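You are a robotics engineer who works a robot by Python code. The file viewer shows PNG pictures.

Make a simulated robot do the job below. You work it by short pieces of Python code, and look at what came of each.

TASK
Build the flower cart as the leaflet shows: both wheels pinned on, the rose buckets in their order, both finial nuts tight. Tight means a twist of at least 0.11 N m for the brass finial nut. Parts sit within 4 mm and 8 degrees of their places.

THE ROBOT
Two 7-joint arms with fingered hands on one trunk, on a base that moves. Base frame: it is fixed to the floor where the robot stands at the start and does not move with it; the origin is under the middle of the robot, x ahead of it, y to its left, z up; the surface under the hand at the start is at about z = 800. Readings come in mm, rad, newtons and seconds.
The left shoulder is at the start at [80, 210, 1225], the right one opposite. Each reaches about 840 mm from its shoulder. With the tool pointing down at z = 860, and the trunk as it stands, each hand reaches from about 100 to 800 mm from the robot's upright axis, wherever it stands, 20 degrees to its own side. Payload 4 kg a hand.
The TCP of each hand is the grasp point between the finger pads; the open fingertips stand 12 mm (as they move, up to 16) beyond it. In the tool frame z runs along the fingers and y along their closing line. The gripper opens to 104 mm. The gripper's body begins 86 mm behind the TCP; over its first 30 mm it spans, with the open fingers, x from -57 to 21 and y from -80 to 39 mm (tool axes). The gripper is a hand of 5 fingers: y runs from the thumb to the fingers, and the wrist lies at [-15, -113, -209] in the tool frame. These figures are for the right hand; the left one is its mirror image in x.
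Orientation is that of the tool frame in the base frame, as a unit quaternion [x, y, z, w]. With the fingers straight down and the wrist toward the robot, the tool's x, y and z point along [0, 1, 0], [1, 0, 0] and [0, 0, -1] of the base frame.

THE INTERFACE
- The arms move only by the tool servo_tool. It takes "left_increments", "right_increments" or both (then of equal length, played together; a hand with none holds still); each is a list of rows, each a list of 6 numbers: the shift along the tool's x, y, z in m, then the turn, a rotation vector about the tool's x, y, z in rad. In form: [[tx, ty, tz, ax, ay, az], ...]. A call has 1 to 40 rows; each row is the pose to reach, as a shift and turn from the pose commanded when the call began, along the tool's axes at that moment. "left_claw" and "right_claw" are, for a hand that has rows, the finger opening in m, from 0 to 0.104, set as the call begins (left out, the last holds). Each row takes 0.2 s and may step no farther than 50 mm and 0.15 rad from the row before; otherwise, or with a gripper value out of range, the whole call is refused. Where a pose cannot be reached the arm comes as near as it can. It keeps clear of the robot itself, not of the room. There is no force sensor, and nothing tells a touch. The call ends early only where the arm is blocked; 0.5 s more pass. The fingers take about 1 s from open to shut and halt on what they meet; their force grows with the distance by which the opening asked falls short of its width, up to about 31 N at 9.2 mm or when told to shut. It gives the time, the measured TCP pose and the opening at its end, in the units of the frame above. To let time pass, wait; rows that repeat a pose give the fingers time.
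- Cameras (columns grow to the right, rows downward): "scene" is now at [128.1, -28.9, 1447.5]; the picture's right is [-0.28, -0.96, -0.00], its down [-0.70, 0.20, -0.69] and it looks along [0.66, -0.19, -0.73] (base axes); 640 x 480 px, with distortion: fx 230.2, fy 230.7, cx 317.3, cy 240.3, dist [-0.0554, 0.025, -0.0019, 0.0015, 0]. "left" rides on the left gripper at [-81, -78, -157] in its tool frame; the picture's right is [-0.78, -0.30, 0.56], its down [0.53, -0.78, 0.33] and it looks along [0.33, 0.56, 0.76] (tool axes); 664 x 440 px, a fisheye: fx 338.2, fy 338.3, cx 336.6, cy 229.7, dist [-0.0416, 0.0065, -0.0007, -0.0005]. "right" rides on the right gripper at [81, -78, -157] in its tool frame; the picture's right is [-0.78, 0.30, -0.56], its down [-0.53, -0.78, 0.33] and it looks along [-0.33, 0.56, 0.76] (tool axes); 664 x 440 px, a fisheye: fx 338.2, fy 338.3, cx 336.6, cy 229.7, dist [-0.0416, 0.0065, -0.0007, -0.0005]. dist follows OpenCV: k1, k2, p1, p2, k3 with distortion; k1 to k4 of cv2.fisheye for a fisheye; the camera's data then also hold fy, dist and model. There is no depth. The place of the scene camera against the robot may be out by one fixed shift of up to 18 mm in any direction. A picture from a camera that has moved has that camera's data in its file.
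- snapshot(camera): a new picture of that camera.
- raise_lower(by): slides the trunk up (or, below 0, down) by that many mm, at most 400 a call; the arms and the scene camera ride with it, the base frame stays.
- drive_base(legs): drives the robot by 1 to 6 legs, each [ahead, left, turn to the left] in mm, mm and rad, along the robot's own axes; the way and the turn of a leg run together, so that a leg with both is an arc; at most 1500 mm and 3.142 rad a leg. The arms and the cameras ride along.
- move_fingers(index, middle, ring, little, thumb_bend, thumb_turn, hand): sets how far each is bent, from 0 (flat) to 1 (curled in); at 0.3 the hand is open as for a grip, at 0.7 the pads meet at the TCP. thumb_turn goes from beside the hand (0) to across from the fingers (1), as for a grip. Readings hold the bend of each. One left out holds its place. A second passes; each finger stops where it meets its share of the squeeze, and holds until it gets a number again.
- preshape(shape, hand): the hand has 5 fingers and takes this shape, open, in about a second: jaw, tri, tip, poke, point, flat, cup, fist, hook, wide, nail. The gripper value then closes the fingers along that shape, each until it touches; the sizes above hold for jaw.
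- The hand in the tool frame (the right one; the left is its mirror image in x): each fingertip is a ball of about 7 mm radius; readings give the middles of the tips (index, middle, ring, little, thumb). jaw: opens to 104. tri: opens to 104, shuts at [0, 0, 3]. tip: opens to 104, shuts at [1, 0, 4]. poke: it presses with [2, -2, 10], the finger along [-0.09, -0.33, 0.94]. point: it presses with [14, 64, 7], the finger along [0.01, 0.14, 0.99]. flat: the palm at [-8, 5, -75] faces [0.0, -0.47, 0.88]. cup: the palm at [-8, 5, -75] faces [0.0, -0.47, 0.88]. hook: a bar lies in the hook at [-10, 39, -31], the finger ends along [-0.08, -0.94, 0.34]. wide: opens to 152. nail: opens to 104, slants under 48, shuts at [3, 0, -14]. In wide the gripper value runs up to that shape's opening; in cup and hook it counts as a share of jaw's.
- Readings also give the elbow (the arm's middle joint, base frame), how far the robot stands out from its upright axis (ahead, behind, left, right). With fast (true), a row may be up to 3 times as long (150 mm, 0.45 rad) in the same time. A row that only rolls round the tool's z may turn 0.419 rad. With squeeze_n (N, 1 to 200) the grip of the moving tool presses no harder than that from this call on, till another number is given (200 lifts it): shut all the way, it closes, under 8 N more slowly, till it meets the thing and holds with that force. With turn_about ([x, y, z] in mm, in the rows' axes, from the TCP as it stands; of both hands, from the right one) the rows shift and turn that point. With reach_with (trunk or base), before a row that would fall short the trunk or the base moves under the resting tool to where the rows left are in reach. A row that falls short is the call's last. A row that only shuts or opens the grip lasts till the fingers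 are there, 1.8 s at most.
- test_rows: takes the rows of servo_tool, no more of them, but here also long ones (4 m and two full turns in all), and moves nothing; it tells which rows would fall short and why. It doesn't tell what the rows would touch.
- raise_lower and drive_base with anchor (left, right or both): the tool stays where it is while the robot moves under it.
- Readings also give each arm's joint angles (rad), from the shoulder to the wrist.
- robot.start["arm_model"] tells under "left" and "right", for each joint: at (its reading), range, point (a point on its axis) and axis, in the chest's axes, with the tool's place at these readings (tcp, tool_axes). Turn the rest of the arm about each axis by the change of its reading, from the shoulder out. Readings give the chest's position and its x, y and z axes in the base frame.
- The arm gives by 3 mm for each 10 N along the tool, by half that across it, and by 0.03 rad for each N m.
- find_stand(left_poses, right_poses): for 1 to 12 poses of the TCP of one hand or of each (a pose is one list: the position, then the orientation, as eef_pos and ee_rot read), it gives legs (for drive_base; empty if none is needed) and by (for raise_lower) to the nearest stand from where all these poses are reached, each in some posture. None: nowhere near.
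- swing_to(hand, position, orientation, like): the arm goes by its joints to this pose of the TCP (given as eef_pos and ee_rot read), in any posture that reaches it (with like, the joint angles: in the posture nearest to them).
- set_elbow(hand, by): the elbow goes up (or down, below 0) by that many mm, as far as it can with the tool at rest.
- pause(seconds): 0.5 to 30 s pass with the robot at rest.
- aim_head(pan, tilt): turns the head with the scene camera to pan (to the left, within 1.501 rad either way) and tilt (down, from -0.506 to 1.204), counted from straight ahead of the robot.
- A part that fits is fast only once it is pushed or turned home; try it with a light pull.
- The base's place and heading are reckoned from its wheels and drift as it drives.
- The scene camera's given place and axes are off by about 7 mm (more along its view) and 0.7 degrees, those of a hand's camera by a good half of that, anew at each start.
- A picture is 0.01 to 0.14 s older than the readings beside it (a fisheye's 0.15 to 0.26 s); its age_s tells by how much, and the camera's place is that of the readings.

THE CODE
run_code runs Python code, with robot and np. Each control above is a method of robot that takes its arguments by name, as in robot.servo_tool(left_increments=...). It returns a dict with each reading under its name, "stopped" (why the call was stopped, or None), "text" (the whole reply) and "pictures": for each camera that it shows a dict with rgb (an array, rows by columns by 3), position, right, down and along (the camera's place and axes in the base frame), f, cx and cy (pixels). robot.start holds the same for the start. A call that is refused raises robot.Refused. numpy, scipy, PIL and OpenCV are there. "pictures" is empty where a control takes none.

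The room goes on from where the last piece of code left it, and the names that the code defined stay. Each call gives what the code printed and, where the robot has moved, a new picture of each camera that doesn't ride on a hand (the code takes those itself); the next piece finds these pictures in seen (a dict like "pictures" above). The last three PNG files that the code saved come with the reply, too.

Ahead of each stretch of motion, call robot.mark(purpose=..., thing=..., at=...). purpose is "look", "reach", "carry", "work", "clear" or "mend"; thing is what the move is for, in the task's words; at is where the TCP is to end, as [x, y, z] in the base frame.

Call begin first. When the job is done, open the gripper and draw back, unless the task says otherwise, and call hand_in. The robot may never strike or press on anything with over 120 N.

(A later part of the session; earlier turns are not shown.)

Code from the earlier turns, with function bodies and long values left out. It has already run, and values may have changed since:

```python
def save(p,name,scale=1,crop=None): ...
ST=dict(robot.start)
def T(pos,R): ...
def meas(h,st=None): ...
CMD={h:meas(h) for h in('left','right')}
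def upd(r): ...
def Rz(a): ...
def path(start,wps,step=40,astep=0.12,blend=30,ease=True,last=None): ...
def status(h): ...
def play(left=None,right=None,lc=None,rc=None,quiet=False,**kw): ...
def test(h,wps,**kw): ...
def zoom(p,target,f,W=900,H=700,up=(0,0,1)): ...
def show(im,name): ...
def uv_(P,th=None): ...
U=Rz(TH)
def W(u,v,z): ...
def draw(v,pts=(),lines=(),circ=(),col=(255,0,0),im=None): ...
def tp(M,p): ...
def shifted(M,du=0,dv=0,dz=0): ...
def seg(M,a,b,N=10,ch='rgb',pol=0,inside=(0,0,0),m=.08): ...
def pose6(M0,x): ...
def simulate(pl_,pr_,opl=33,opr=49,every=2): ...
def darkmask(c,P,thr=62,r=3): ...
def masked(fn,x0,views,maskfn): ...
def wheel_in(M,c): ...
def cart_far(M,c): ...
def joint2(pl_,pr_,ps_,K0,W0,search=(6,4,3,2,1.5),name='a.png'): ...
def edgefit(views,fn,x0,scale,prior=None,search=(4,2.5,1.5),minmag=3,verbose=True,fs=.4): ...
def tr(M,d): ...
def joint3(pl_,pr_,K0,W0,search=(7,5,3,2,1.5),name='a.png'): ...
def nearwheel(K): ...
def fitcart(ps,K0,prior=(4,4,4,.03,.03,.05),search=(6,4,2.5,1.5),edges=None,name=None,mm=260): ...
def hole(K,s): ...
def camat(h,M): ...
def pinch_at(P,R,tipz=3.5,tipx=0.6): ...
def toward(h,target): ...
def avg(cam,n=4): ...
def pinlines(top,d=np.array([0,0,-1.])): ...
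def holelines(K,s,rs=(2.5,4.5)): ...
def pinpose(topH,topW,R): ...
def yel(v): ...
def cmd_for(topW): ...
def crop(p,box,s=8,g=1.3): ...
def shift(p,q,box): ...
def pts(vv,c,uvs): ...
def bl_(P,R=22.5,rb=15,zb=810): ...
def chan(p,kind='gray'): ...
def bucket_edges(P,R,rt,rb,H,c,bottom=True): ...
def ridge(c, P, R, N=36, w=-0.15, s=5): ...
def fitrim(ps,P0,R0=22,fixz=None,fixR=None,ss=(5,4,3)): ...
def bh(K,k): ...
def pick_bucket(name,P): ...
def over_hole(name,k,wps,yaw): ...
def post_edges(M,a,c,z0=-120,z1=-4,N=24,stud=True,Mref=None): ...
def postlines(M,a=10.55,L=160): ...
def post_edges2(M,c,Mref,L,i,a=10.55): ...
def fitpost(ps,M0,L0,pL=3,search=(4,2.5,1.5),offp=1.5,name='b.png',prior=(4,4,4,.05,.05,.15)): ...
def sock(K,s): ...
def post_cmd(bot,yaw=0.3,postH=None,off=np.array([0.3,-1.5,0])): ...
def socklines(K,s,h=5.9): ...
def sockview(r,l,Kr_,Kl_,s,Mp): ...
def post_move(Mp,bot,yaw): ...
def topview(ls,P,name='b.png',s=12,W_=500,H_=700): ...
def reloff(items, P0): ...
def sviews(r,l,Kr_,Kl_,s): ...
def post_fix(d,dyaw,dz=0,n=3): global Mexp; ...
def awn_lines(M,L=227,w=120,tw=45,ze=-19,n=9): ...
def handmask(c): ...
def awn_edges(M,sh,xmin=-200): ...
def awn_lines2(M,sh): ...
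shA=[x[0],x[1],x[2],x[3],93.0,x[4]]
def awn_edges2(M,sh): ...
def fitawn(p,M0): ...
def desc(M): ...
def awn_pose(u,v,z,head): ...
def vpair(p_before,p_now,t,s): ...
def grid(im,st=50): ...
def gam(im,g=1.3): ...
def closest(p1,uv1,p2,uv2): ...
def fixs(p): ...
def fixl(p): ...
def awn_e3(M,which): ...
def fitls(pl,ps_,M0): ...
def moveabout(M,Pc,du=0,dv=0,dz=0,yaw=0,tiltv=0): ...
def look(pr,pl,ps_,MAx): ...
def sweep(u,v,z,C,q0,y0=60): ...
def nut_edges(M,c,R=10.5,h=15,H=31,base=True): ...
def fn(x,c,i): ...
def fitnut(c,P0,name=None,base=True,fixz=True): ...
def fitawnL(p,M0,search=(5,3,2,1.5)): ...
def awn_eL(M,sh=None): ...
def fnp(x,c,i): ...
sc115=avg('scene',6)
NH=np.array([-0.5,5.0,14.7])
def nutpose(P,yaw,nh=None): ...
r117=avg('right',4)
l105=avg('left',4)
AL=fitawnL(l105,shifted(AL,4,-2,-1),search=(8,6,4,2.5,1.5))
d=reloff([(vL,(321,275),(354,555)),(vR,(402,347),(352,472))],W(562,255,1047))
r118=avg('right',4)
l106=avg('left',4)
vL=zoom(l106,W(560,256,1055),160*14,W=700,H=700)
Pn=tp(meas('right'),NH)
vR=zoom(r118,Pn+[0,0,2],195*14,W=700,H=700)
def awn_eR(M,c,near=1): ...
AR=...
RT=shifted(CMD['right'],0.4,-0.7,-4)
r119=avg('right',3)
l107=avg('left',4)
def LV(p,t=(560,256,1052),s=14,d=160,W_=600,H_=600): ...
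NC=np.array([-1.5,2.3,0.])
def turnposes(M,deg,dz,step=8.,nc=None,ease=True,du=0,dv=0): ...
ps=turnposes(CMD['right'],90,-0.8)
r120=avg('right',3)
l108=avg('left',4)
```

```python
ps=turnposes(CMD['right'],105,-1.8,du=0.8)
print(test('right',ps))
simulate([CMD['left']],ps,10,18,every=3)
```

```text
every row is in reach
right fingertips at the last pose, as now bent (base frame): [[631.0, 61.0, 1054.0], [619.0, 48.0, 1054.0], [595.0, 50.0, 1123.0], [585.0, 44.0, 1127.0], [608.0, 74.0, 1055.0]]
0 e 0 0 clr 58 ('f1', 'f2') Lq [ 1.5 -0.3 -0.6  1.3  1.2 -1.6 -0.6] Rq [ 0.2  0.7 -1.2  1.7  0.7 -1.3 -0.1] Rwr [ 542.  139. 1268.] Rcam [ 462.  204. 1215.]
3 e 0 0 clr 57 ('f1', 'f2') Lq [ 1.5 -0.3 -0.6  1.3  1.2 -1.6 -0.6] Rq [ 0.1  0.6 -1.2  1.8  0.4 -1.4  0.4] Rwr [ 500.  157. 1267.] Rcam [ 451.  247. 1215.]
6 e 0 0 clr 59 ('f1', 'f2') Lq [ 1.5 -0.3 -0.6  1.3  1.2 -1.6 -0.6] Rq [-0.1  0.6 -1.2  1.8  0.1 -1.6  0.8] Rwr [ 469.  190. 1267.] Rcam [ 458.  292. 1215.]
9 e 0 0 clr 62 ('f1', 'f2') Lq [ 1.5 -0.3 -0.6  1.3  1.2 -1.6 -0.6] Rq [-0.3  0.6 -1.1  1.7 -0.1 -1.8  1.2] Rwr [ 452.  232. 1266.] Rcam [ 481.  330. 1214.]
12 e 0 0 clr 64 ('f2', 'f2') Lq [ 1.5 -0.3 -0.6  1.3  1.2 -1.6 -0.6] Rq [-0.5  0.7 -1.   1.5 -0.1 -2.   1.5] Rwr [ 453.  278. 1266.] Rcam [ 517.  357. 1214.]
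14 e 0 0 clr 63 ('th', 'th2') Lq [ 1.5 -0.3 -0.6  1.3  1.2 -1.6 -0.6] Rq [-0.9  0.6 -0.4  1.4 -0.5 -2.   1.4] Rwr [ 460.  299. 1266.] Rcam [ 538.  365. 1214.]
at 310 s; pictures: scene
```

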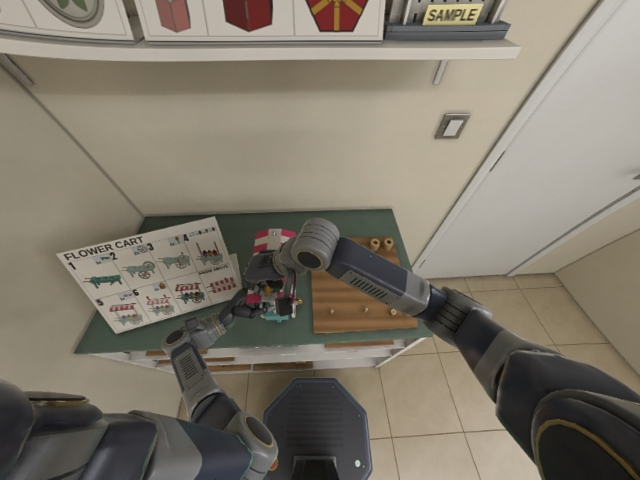

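```python
ps=turnposes(CMD['right'],90,-1.6,du=0.8)
play(right=ps+[ps[-1]])
r121=avg('right',3); l109=avg('left',4)
print(ST['right_fingertips'])
show(np.hstack([grid(gam(LV(p)['rgb'])) for p in (l108,l109)]),'a.png');save(r121,'b.png',1.5)
```

```text
right pos [ 616.    64.7 1055.7] err [-0.7  2.1 -1.1] rot err [-0.003  0.001  0.004] grip 15.0 q [-0.461, 0.689, -0.981, 1.56, -0.098, -1.969, 1.504]
[[7.8, 12.3, 3.0], [-8.7, 14.3, 2.9], [-25.1, -3.3, -65.8], [-37.7, -5.9, -70.8], [-0.3, -13.1, 2.4]]
at 314 s; pictures: scene, a.png, b.png
```

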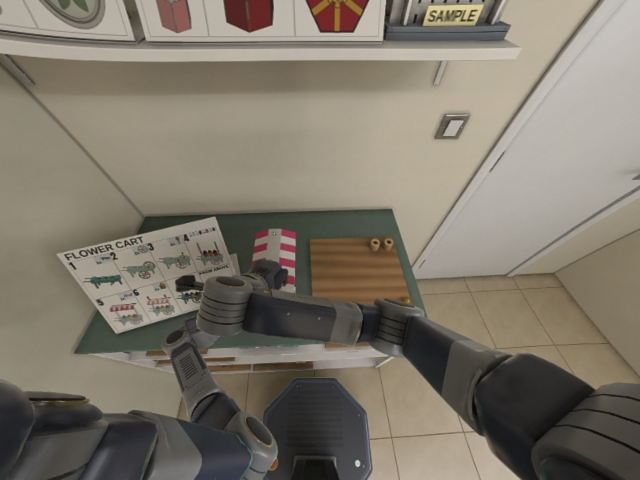

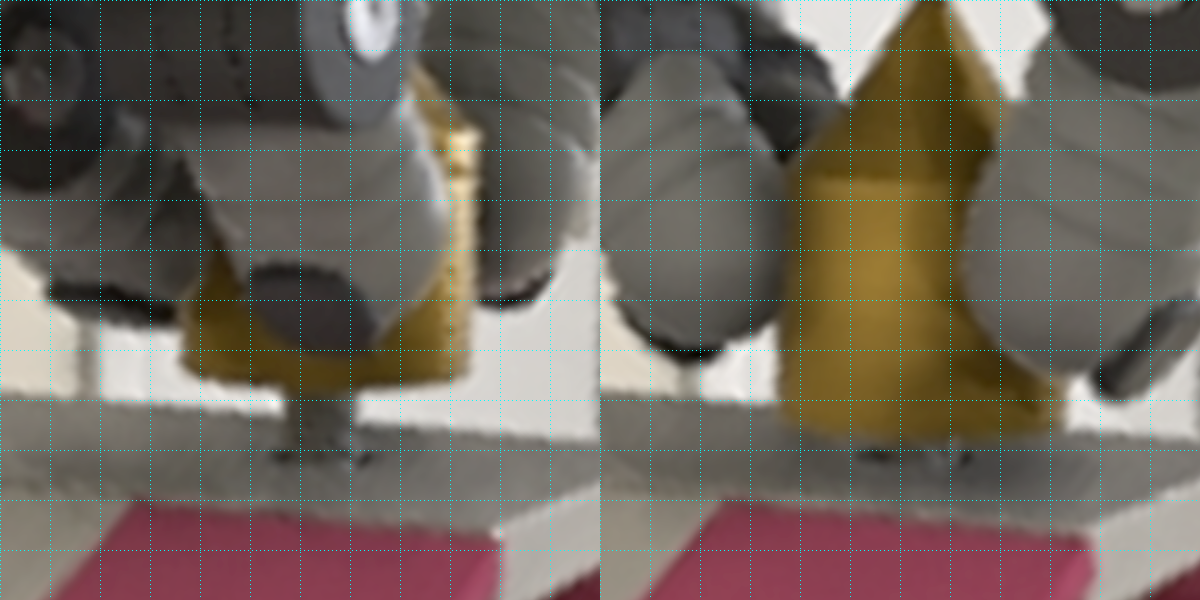

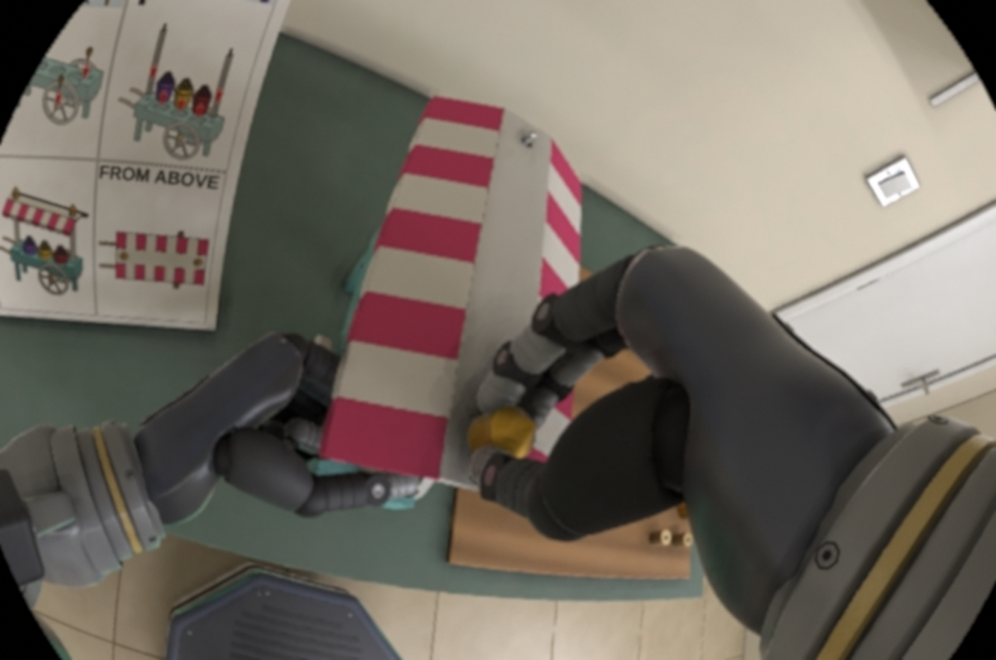

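```python
def roll(deg,tz=0.,claw=None,step=16.,hold0=0,hold1=0,nc=None,**kw):
    """right hand, clockwise from above for deg>0, about the nut's axis; tz>0 down (mm)"""
    nc=NC if nc is None else np.array(nc,float)
    n=int(np.ceil(abs(deg)/step))+2;w=np.ones(n);w[0]=w[-1]=.3;w[1]=w[-2]=.7;f=np.cumsum(w)/w.sum()
    f=np.r_[np.zeros(hold0),f,np.ones(hold1)]
    rows=[[0,0,tz*k/1000,0,0,np.radians(deg)*k] for k in f]
    a=dict(right_increments=rows,turn_about=[float(x) for x in nc],**kw)
    if claw is not None: a['right_claw']=claw/1000
    r=upd(robot.servo_tool(**a))
    if r['stopped']: print('STOPPED',r['text']);CMD['right']=meas('right');return r
    CMD['right']=CMD['right']@T(nc,np.eye(3))@T([0,0,tz],Rz(np.radians(deg)))@T(-nc,np.eye(3))
    status('right');return r
def yawof(M): R=U.T@M[:3,:3];return np.degrees(np.arctan2(R[1,1],R[0,1]))
print(yawof(CMD['right']))
roll(-185,claw=32,hold0=1,hold1=1)
print(yawof(CMD['right']),yawof(meas('right')))
r122=avg('right',3); l110=avg('left',4)
show(np.hstack([grid(gam(LV(p)['rgb'])) for p in (l109,l110)]),'a.png')
v=zoom(r122,tp(meas('right'),[-1.5,2.3,8]),1800,W=700,H=700)
show(draw(v,circ=[(tp(meas('right'),ST['right_fingertips'][i]),7) for i in (0,1,4)],pts=[tp(meas('right'),[-1.5,2.3,z]) for z in (14.7,-3.5,-18)],col=(0,255,255)),'b.png')
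```

```text
-14.99999999999999
right pos [ 618.2   57.8 1057. ] err [-0.9  0.1  0.2] rot err [-0.001 -0.003  0.002] grip 31.8 q [-0.284, 1.141, -1.157, 0.867, 1.593, -1.801, -1.876]
170.0 170.09991010269613
at 318 s; pictures: scene, a.png, b.png
```

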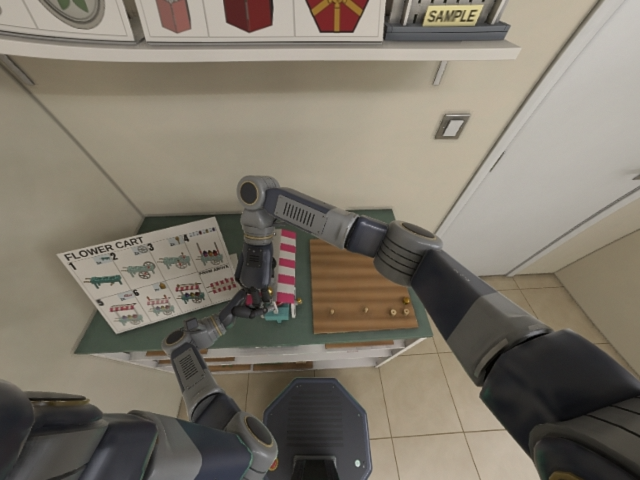

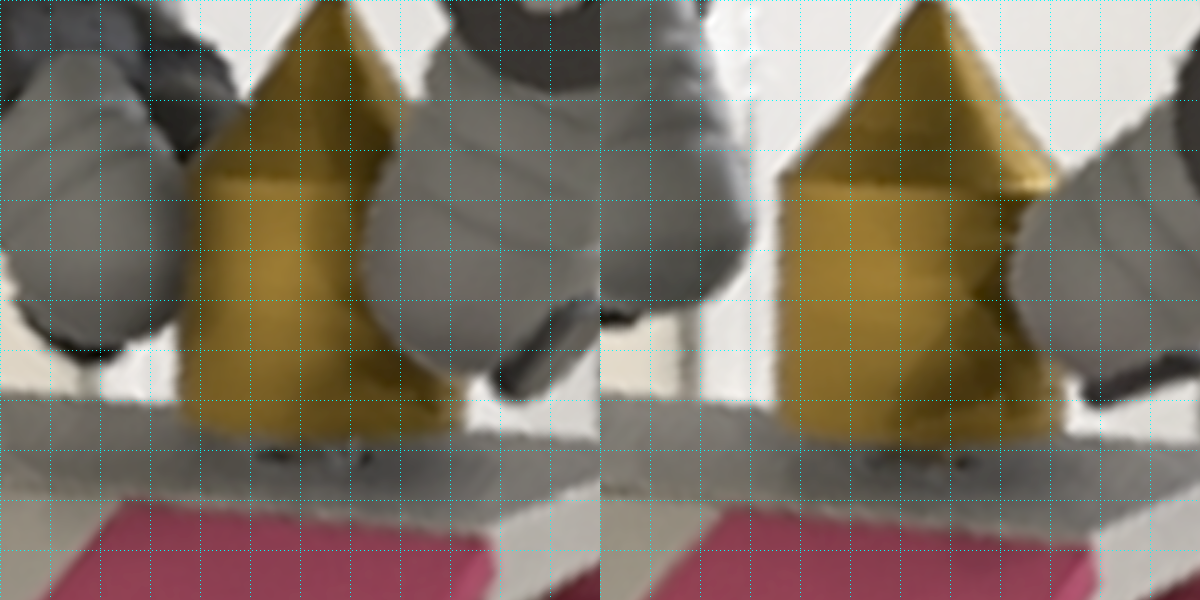

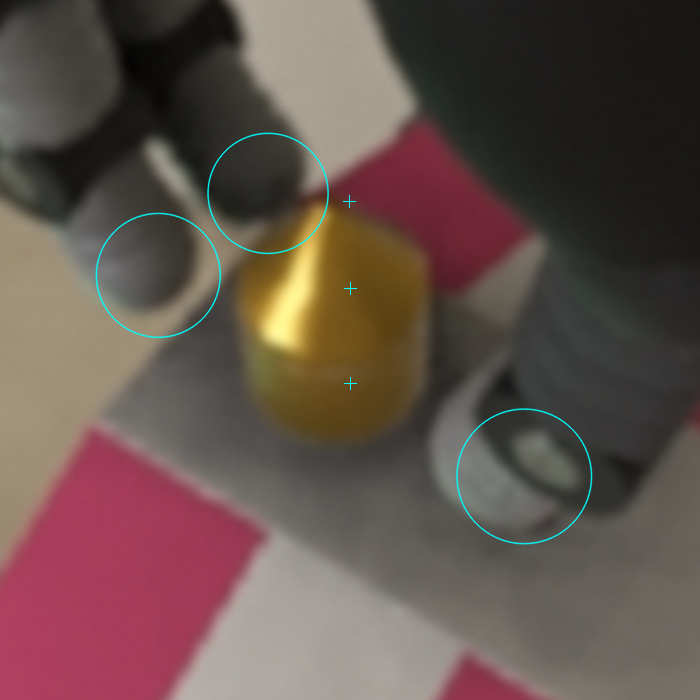

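```python
NC=np.array([-1.0,2.8,0.])
play(right=[CMD['right']]*2,rc=12.5,quiet=True)
l111=avg('left',4); r123=avg('right',2)
roll(90,tz=0.6,step=10,hold1=1)
r124=avg('right',3); l112=avg('left',4)
print(ST['right_fingertips'])
show(np.hstack([grid(gam(LV(p,W_=500)['rgb'])) for p in (l110,l111,l112)]),'a.png');save(r124,'b.png',1.5)
```

```text
right pos [ 616.2   57.4 1057.2] err [ 1.3 -0.5  1. ] rot err [ 0.004  0.001 -0.004] grip 15.9 q [0.194, 0.756, -1.241, 1.682, 0.892, -1.243, -0.227]
[[9.2, 13.6, 2.9], [-9.0, 15.0, 3.9], [-25.5, -3.9, -64.8], [-36.9, -6.4, -70.9], [-0.1, -13.8, 2.2]]
at 322 s; pictures: scene, a.png, b.png
```

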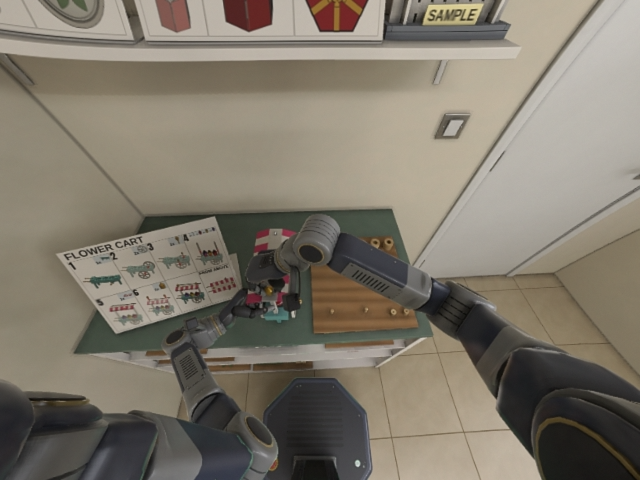

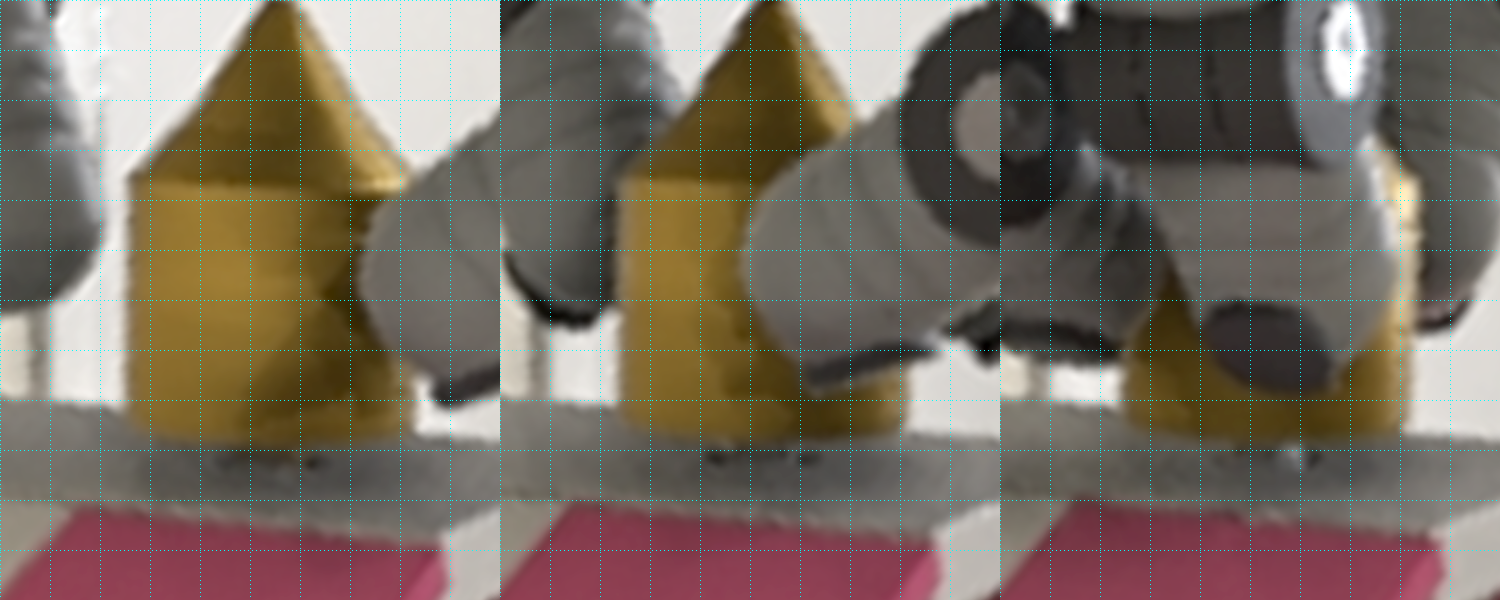

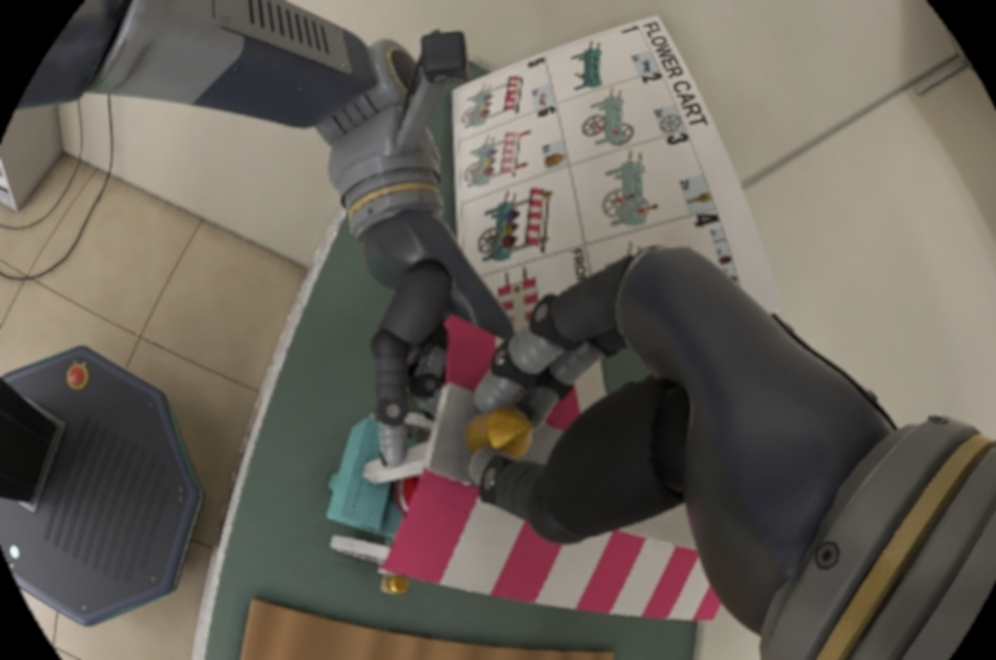

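```python
def RV(p,s=14,W_=480):
    M=meas('right',r124['st']);q=dict(r124);q['rgb']=p['rgb'];return zoom(q,tp(M,[-1,2.8,5]),185*s*0.7,W=W_,H=W_)
show(np.vstack([np.hstack([grid(gam(RV(p)['rgb'])) for p in pp]) for pp in ((r119,r120,r121),(r122,r123,r124))]),'a.png')
def gap(p):
    v=LV(p,s=14);im=v['rgb'].astype(float);yel=im[...,0]-im[...,2];g=im.mean(2)
    # nut's columns
    row=yel[395:412].mean(0);xs=np.where(row>25)[0];xc=(xs.min()+xs.max())/2
    prof=yel[380:480,int(xc-50):int(xc+50)].mean(1);hi=prof[25:45].max();lo=prof[-15:].mean();k=np.where(prof>(hi+lo)/2)[0].max();yb=380+k+(prof[k]-(hi+lo)/2)/(prof[k]-prof[k+1])
    pk=im[...,0]-im[...,1];prof=pk[480:580,int(xc-60):int(xc+60)].mean(1);th=(prof[:8].mean()+prof[-10:].mean())/2;k=np.where(prof>th)[0].min();ya=480+k-(prof[k]-th)/(prof[k]-prof[k-1])
    return round(xc,1),round(yb,1),round(ya,1),round((ya-yb)/14,2)
for p in (l109,l110,l111,l112): print(gap(p))
```

```text
(np.float64(321.0), np.float64(438.4), np.float64(522.0), np.float64(5.97))
(np.float64(319.5), np.float64(445.0), np.float64(528.6), np.float64(5.97))
(np.float64(313.0), np.float64(439.0), np.float64(525.4), np.float64(6.17))
(np.float64(316.5), np.float64(441.1), np.float64(522.3), np.float64(5.81))
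at 322 s; pictures: a.png
```

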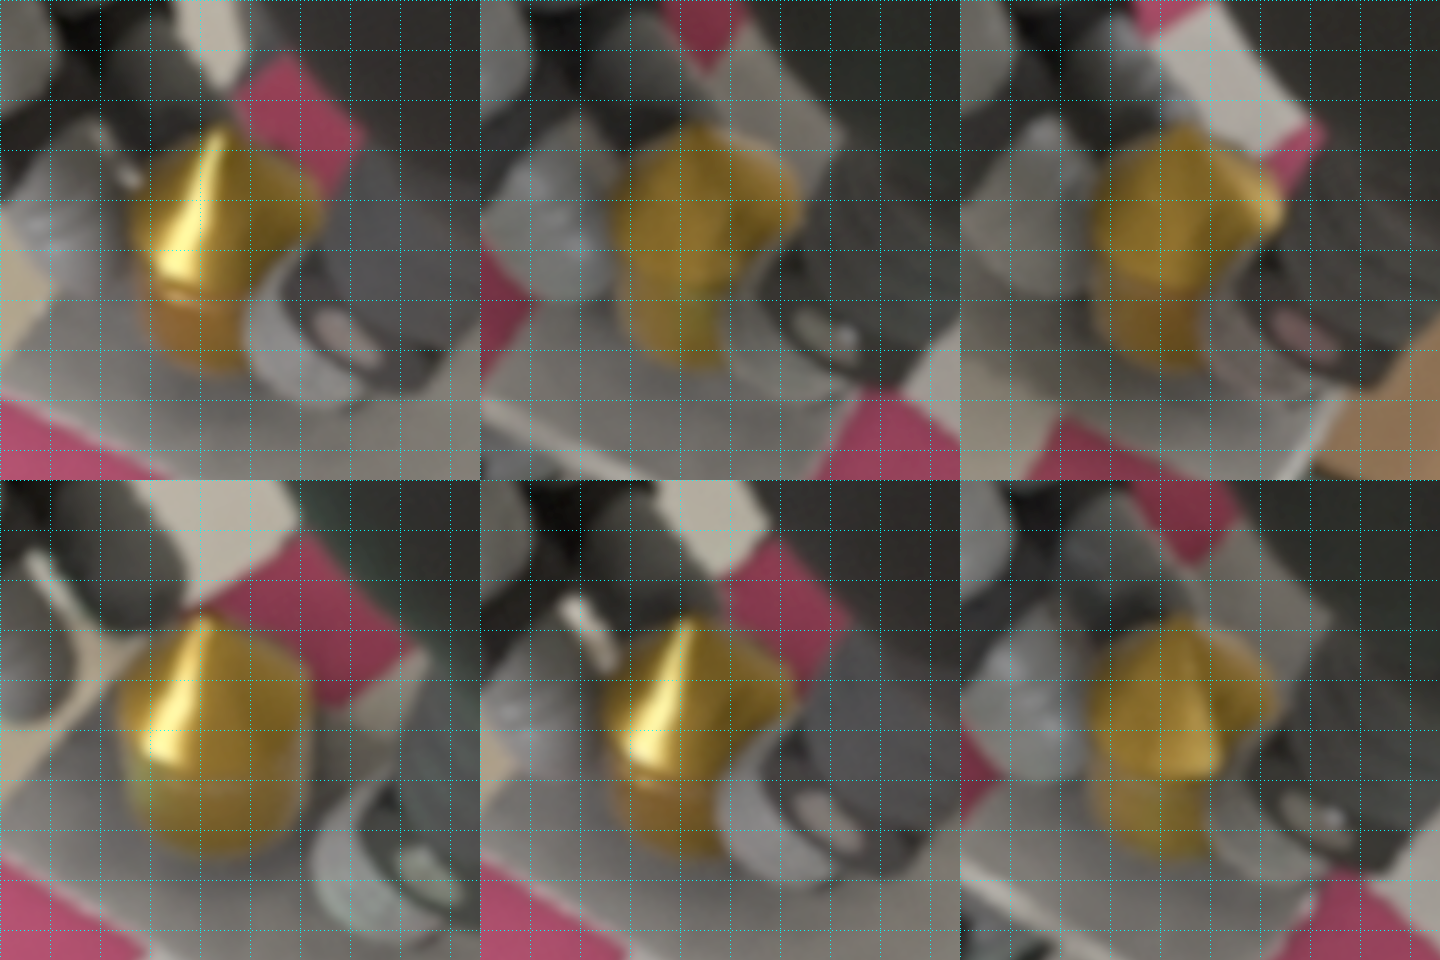

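```python
roll(95,tz=0.25,step=14)
l113=avg('left',3);print(gap(l113))
print(test('right',turnposes(CMD['right'],-210,0,step=15)))
roll(-210,claw=32,hold0=1,step=20)
l114=avg('left',4);r125=avg('right',2);print(gap(l114),yawof(CMD['right']))
show(np.hstack([grid(gam(LV(p,W_=500)['rgb'])) for p in (l110,l113,l114)]),'a.png');save(r125,'b.png',1.5)
```

```text
right pos [ 614.9   62.8 1055.3] err [-0.4  0.5 -0.7] rot err [ 0.     0.    -0.001] grip 16.5 q [-0.447, 0.693, -1.004, 1.566, -0.086, -1.969, 1.518]
(np.float64(331.5), np.float64(450.6), np.float64(525.8), np.float64(5.37))
right hand would fall short: row 13, 14, 15 (row 13: joint 6, 7 at its end (1 is at the shoulder); short by 2.0 mm and 0.75 rad; another posture of the arm reaches the last pose; with reach_with the robot looks for a place from which the rows are in reach)
right fingertips at the last pose, as now bent (base frame): [[606.0, 53.0, 1053.0], [606.0, 70.0, 1052.0], [625.0, 85.0, 1121.0], [627.0, 96.0, 1127.0], [633.0, 59.0, 1054.0]]
right pos [ 618.8   59.9 1056.2] err [-1.   1.2  0.2] rot err [0.002 0.004 0.002] grip 33.2 q [-0.449, 1.239, -1.26, 0.663, 1.599, -1.948, -2.297]
(np.float64(329.0), np.float64(453.2), np.float64(529.7), np.float64(5.47)) -165.0
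at 329 s; pictures: scene, a.png, b.png
```

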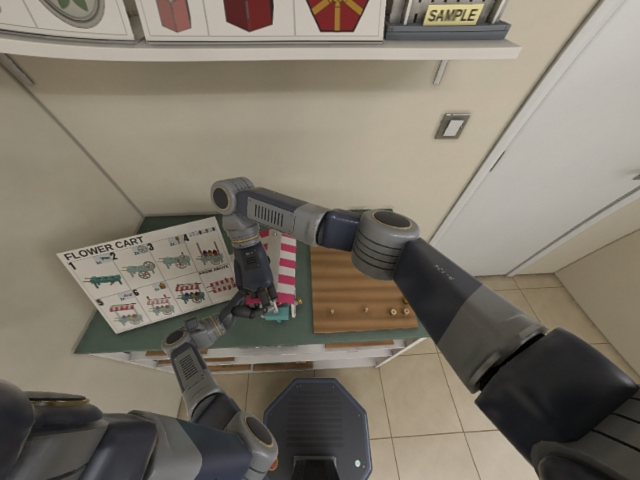

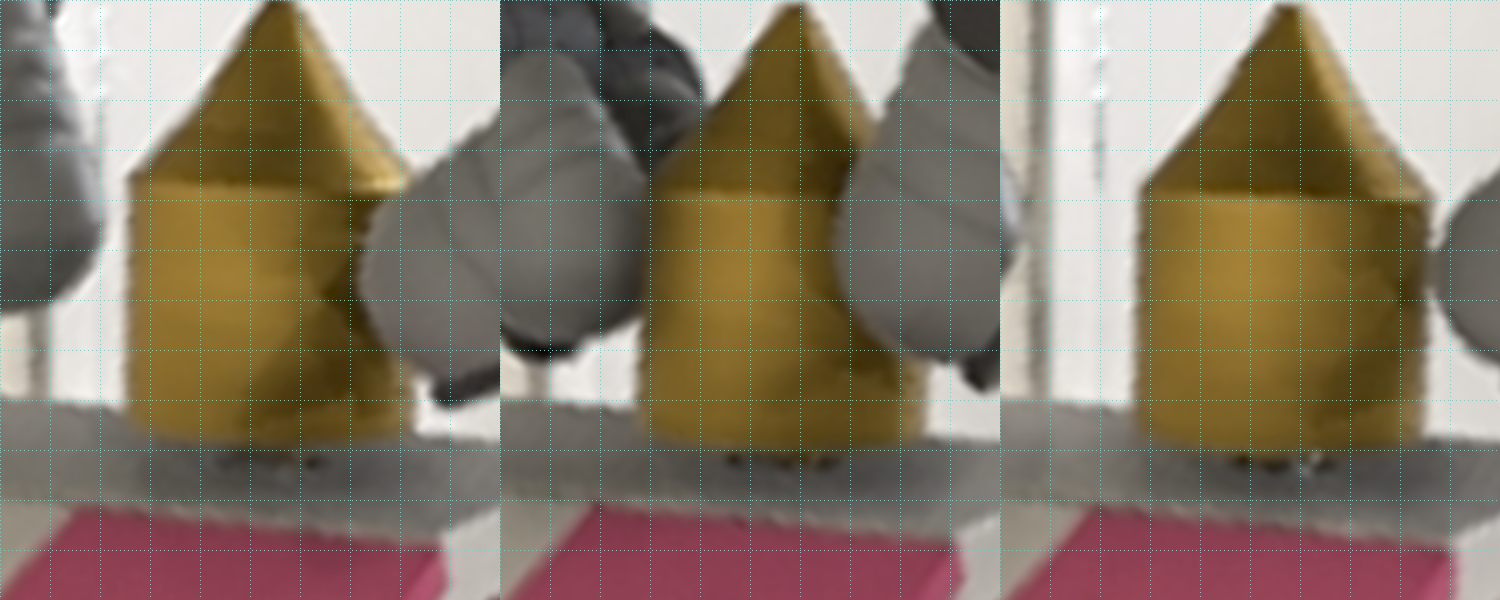

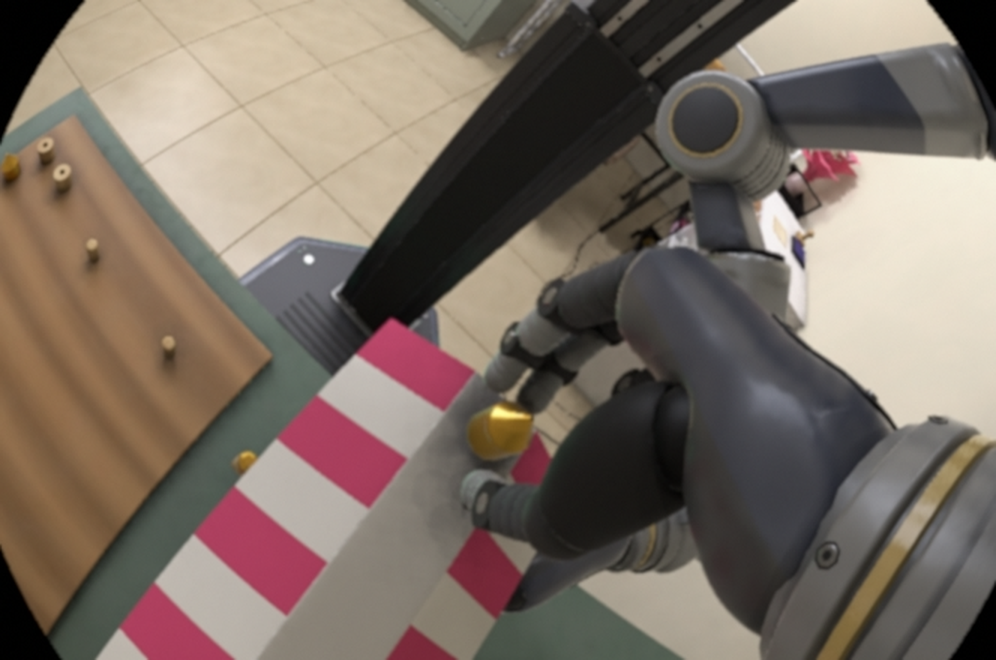

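```python
LOG=[]
def stroke(deg,tz,claw=12.5,step=16,**kw):
    r=roll(deg,tz=tz,claw=claw,hold0=2,step=step,**kw);pl=avg('left',3);pr=avg('right',2);return pl,pr
def windback(deg):
    r=roll(-deg,claw=32,hold0=1,step=20);pl=avg('left',3);pr=avg('right',2);return pl,pr
for k in range(2):
    a=stroke(210,0.7);g1=gap(a[0]);b=windback(210);g2=gap(b[0]);LOG.append((a,b));print(k,g1,g2)
show(np.hstack([grid(gam(LV(p,W_=400)['rgb'])) for p in (LOG[0][0][0],LOG[0][1][0],LOG[1][0][0],LOG[1][1][0])]),'a.png');save(LOG[1][1][0],'b.png',1.5)
```

```text
right pos [ 615.4   62.6 1055.1] err [ 0.1  0.3 -0.2] rot err [-0.002 -0.005 -0.001] grip 15.5 q [-0.433, 0.703, -1.03, 1.567, -0.068, -1.969, 1.534]
right pos [ 619.5   61.5 1055. ] err [-0.3  2.8 -0.3] rot err [0.    0.006 0.   ] grip 33.0 q [-0.45, 1.248, -1.29, 0.654, 1.625, -1.936, -2.302]
0 (np.float64(336.5), np.float64(454.6), np.float64(522.8), np.float64(4.87)) (np.float64(332.5), np.float64(454.6), np.float64(523.0), np.float64(4.88))
right pos [ 615.2   62.  1055.5] err [-0.1 -0.3  0.9] rot err [ 0.004  0.    -0.001] grip 17.1 q [-0.429, 0.71, -1.033, 1.567, -0.054, -1.969, 1.539]
right pos [ 619.9   59.2 1055.2] err [0.1 0.5 0.6] rot err [-0.001  0.001 -0.004] grip 31.2 q [-0.442, 1.255, -1.312, 0.665, 1.644, -1.925, -2.292]
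1 (np.float64(315.0), np.float64(457.0), np.float64(520.3), np.float64(4.53)) (np.float64(313.5), np.float64(456.0), np.float64(517.9), np.float64(4.42))
at 346 s; pictures: scene, a.png, b.png
```

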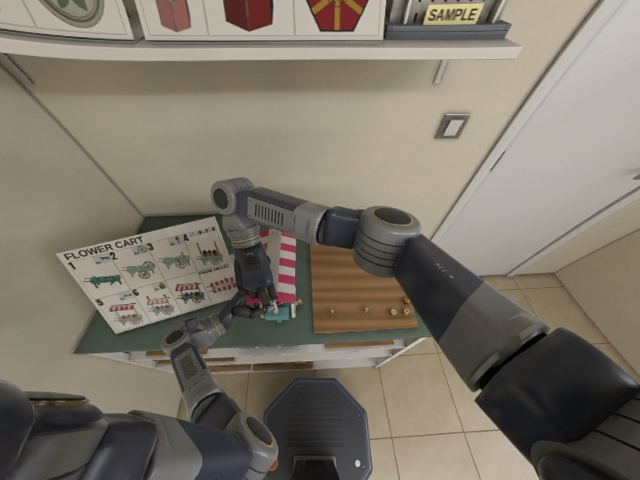

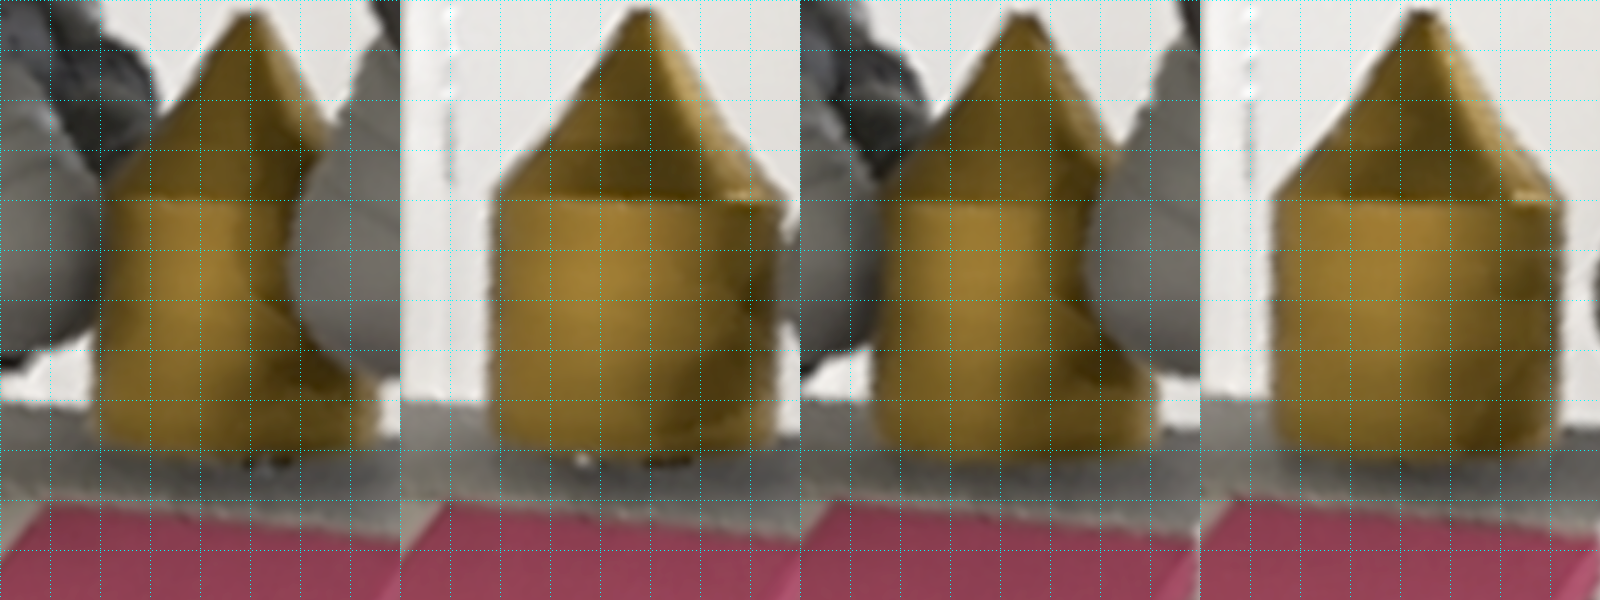

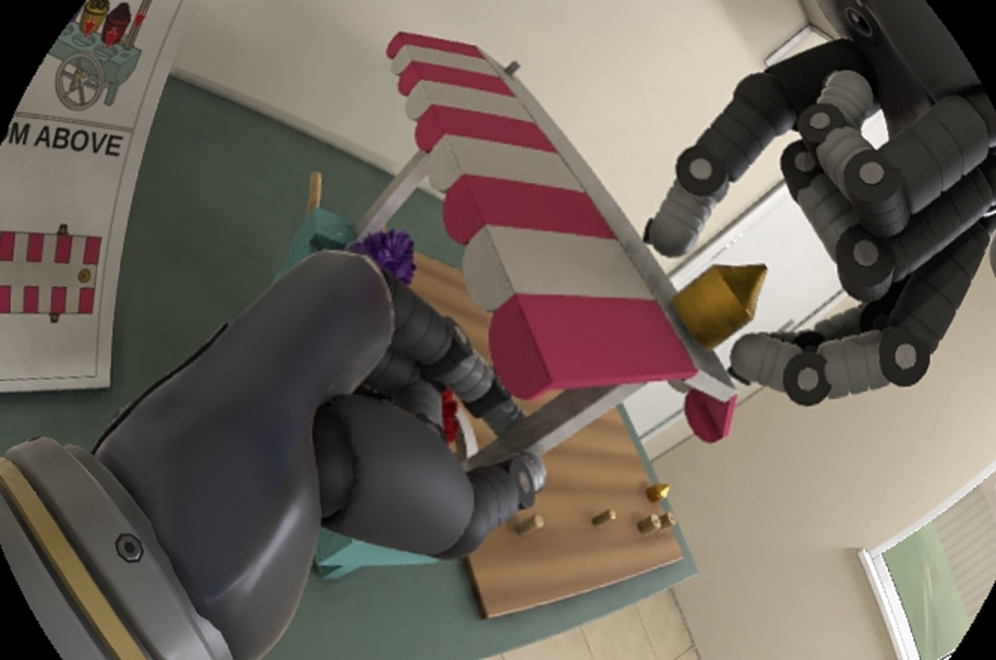

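```python
def chk(pl):
    q=dict(l105);q['rgb']=pl['rgb'];A_=fitawnL(q,AL,search=(6,4,2.5,1.5))
    print(desc(A_),'front',uv_(tp(A_,[93,0,0])).round(1),'rear',uv_(tp(A_,[-93,0,0])).round(1),'bg',shift(l105,pl,(10,20,120,250))[0],shift(l105,pl,(335,335,400,400))[0],'cart',shift(l105,pl,(205,355,262,392))[0],shift(l105,pl,(195,110,245,165))[0])
for p in (l105,l110,l114,LOG[0][1][0],LOG[1][1][0]): chk(p)
print(shift(sc115,avg('scene',6),(272,305,305,325)))
```

```text
n 130 med 0.19 in 0.95
[ 652.43  255.93 1041.15  179.61   -0.6    -0.24] front [ 559.4  256.6 1040.2] rear [ 745.4  255.3 1042.1] bg [-0. -0.] [-0.  0.] cart [ 0. -0.] [0. 0.]
n 131 med 0.18 in 0.94
[ 651.78  255.28 1040.98  179.55   -0.66   -1.01] front [ 558.8  256.  1039.9] rear [ 744.8  254.6 1042. ] bg [-0.67  0.12] [-0.13  0.29] cart [-0.57  0.01] [-0.28  0.18]
n 129 med 0.16 in 0.98
[ 651.12  254.42 1040.9   179.39   -0.65   -1.11] front [ 558.1  255.4 1039.8] rear [ 744.1  253.4 1042. ] bg [-0.4   0.04] [-0.15  0.25] cart [-0.7  0.1] [-0.14  0.25]
n 130 med 0.18 in 0.97
[ 650.59  253.31 1041.01  179.     -0.62   -1.44] front [ 557.6  254.9 1040. ] rear [ 743.6  251.7 1042. ] bg [-0.33  0.12] [0.12 0.32] cart [-0.36  0.22] [0.53 0.63]
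n 129 med 0.17 in 0.98
[ 651.51  254.61 1041.24  179.45   -0.47   -0.98] front [ 558.5  255.5 1040.5] rear [ 744.5  253.7 1042. ] bg [-0.63 -0.02] [-0.02  0.04] cart [0.1  0.32] [-0.14  0.63]
(array([0.45, 0.45], dtype=float32), 0.907)
at 346 s; pictures: none, as the robot has not moved
```

```python
gprev=4.42
for k in range(3):
    a=stroke(210,0.6,step=18);g1=gap(a[0]);print(k,g1,ST['right_fingertips'][:2],ST['right_fingertips'][4]);chk(a[0])
    LOG.append((a,None))
    if g1[3]<3.0 or gprev-g1[3]<0.2: break
    b=windback(210);g2=gap(b[0]);LOG[-1]=(a,b);print(k,g2);gprev=g2[3]
show(np.vstack([np.hstack([grid(gam(LV(l[0][0],W_=480)['rgb'])) for l in LOG[-3:]]),np.hstack([grid(gam(RV(l[0][1])['rgb'])) for l in LOG[-3:]])]),'a.png');save(a[0],'b.png',1.5)
print(yawof(CMD['right']))
```

```text
right pos [ 615.3   63.8 1053.6] err [-0.   1.5 -0.4] rot err [ 0.003 -0.005 -0.001] grip 15.6 q [-0.415, 0.721, -1.063, 1.566, -0.037, -1.963, 1.56]
0 (np.float64(324.5), np.float64(456.6), np.float64(510.5), np.float64(3.85)) [[8.9, 12.5, 4.6], [-8.7, 15.0, 3.5]] [0.1, -13.9, 2.4]
n 130 med 0.17 in 0.98
[ 650.86  254.22 1041.44  179.67   -0.41   -1.24] front [ 557.9  254.8 1040.8] rear [ 743.9  253.7 1042.1] bg [-0.77 -0.22] [ 0.12 -0.27] cart [-0.02  0.25] [-0.14  0.41]
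right pos [ 619.6   60.7 1054.4] err [-0.2  2.   0.4] rot err [-0.001  0.007  0.003] grip 32.8 q [-0.45, 1.255, -1.318, 0.651, 1.649, -1.925, -2.304]
0 (np.float64(311.0), np.float64(460.4), np.float64(519.9), np.float64(4.24))
right pos [ 615.1   62.5 1053.7] err [-0.2  0.2  0.3] rot err [ 0.004  0.    -0.002] grip 16.1 q [-0.403, 0.738, -1.091, 1.564, -0.007, -1.965, 1.581]
1 (np.float64(314.5), np.float64(459.1), np.float64(517.0), np.float64(4.13)) [[9.2, 13.4, 4.2], [-8.7, 14.0, 3.6]] [-0.2, -12.5, 2.1]
n 128 med 0.17 in 0.97
[ 651.35  254.37 1041.3   179.49   -0.44   -0.79] front [ 558.4  255.2 1040.6] rear [ 744.3  253.5 1042. ] bg [-0.63 -0.01] [ 0.08 -0.04] cart [0.29 0.59] [0.01 0.54]
-15.000000000000002
at 359 s; pictures: scene, a.png, b.png
```

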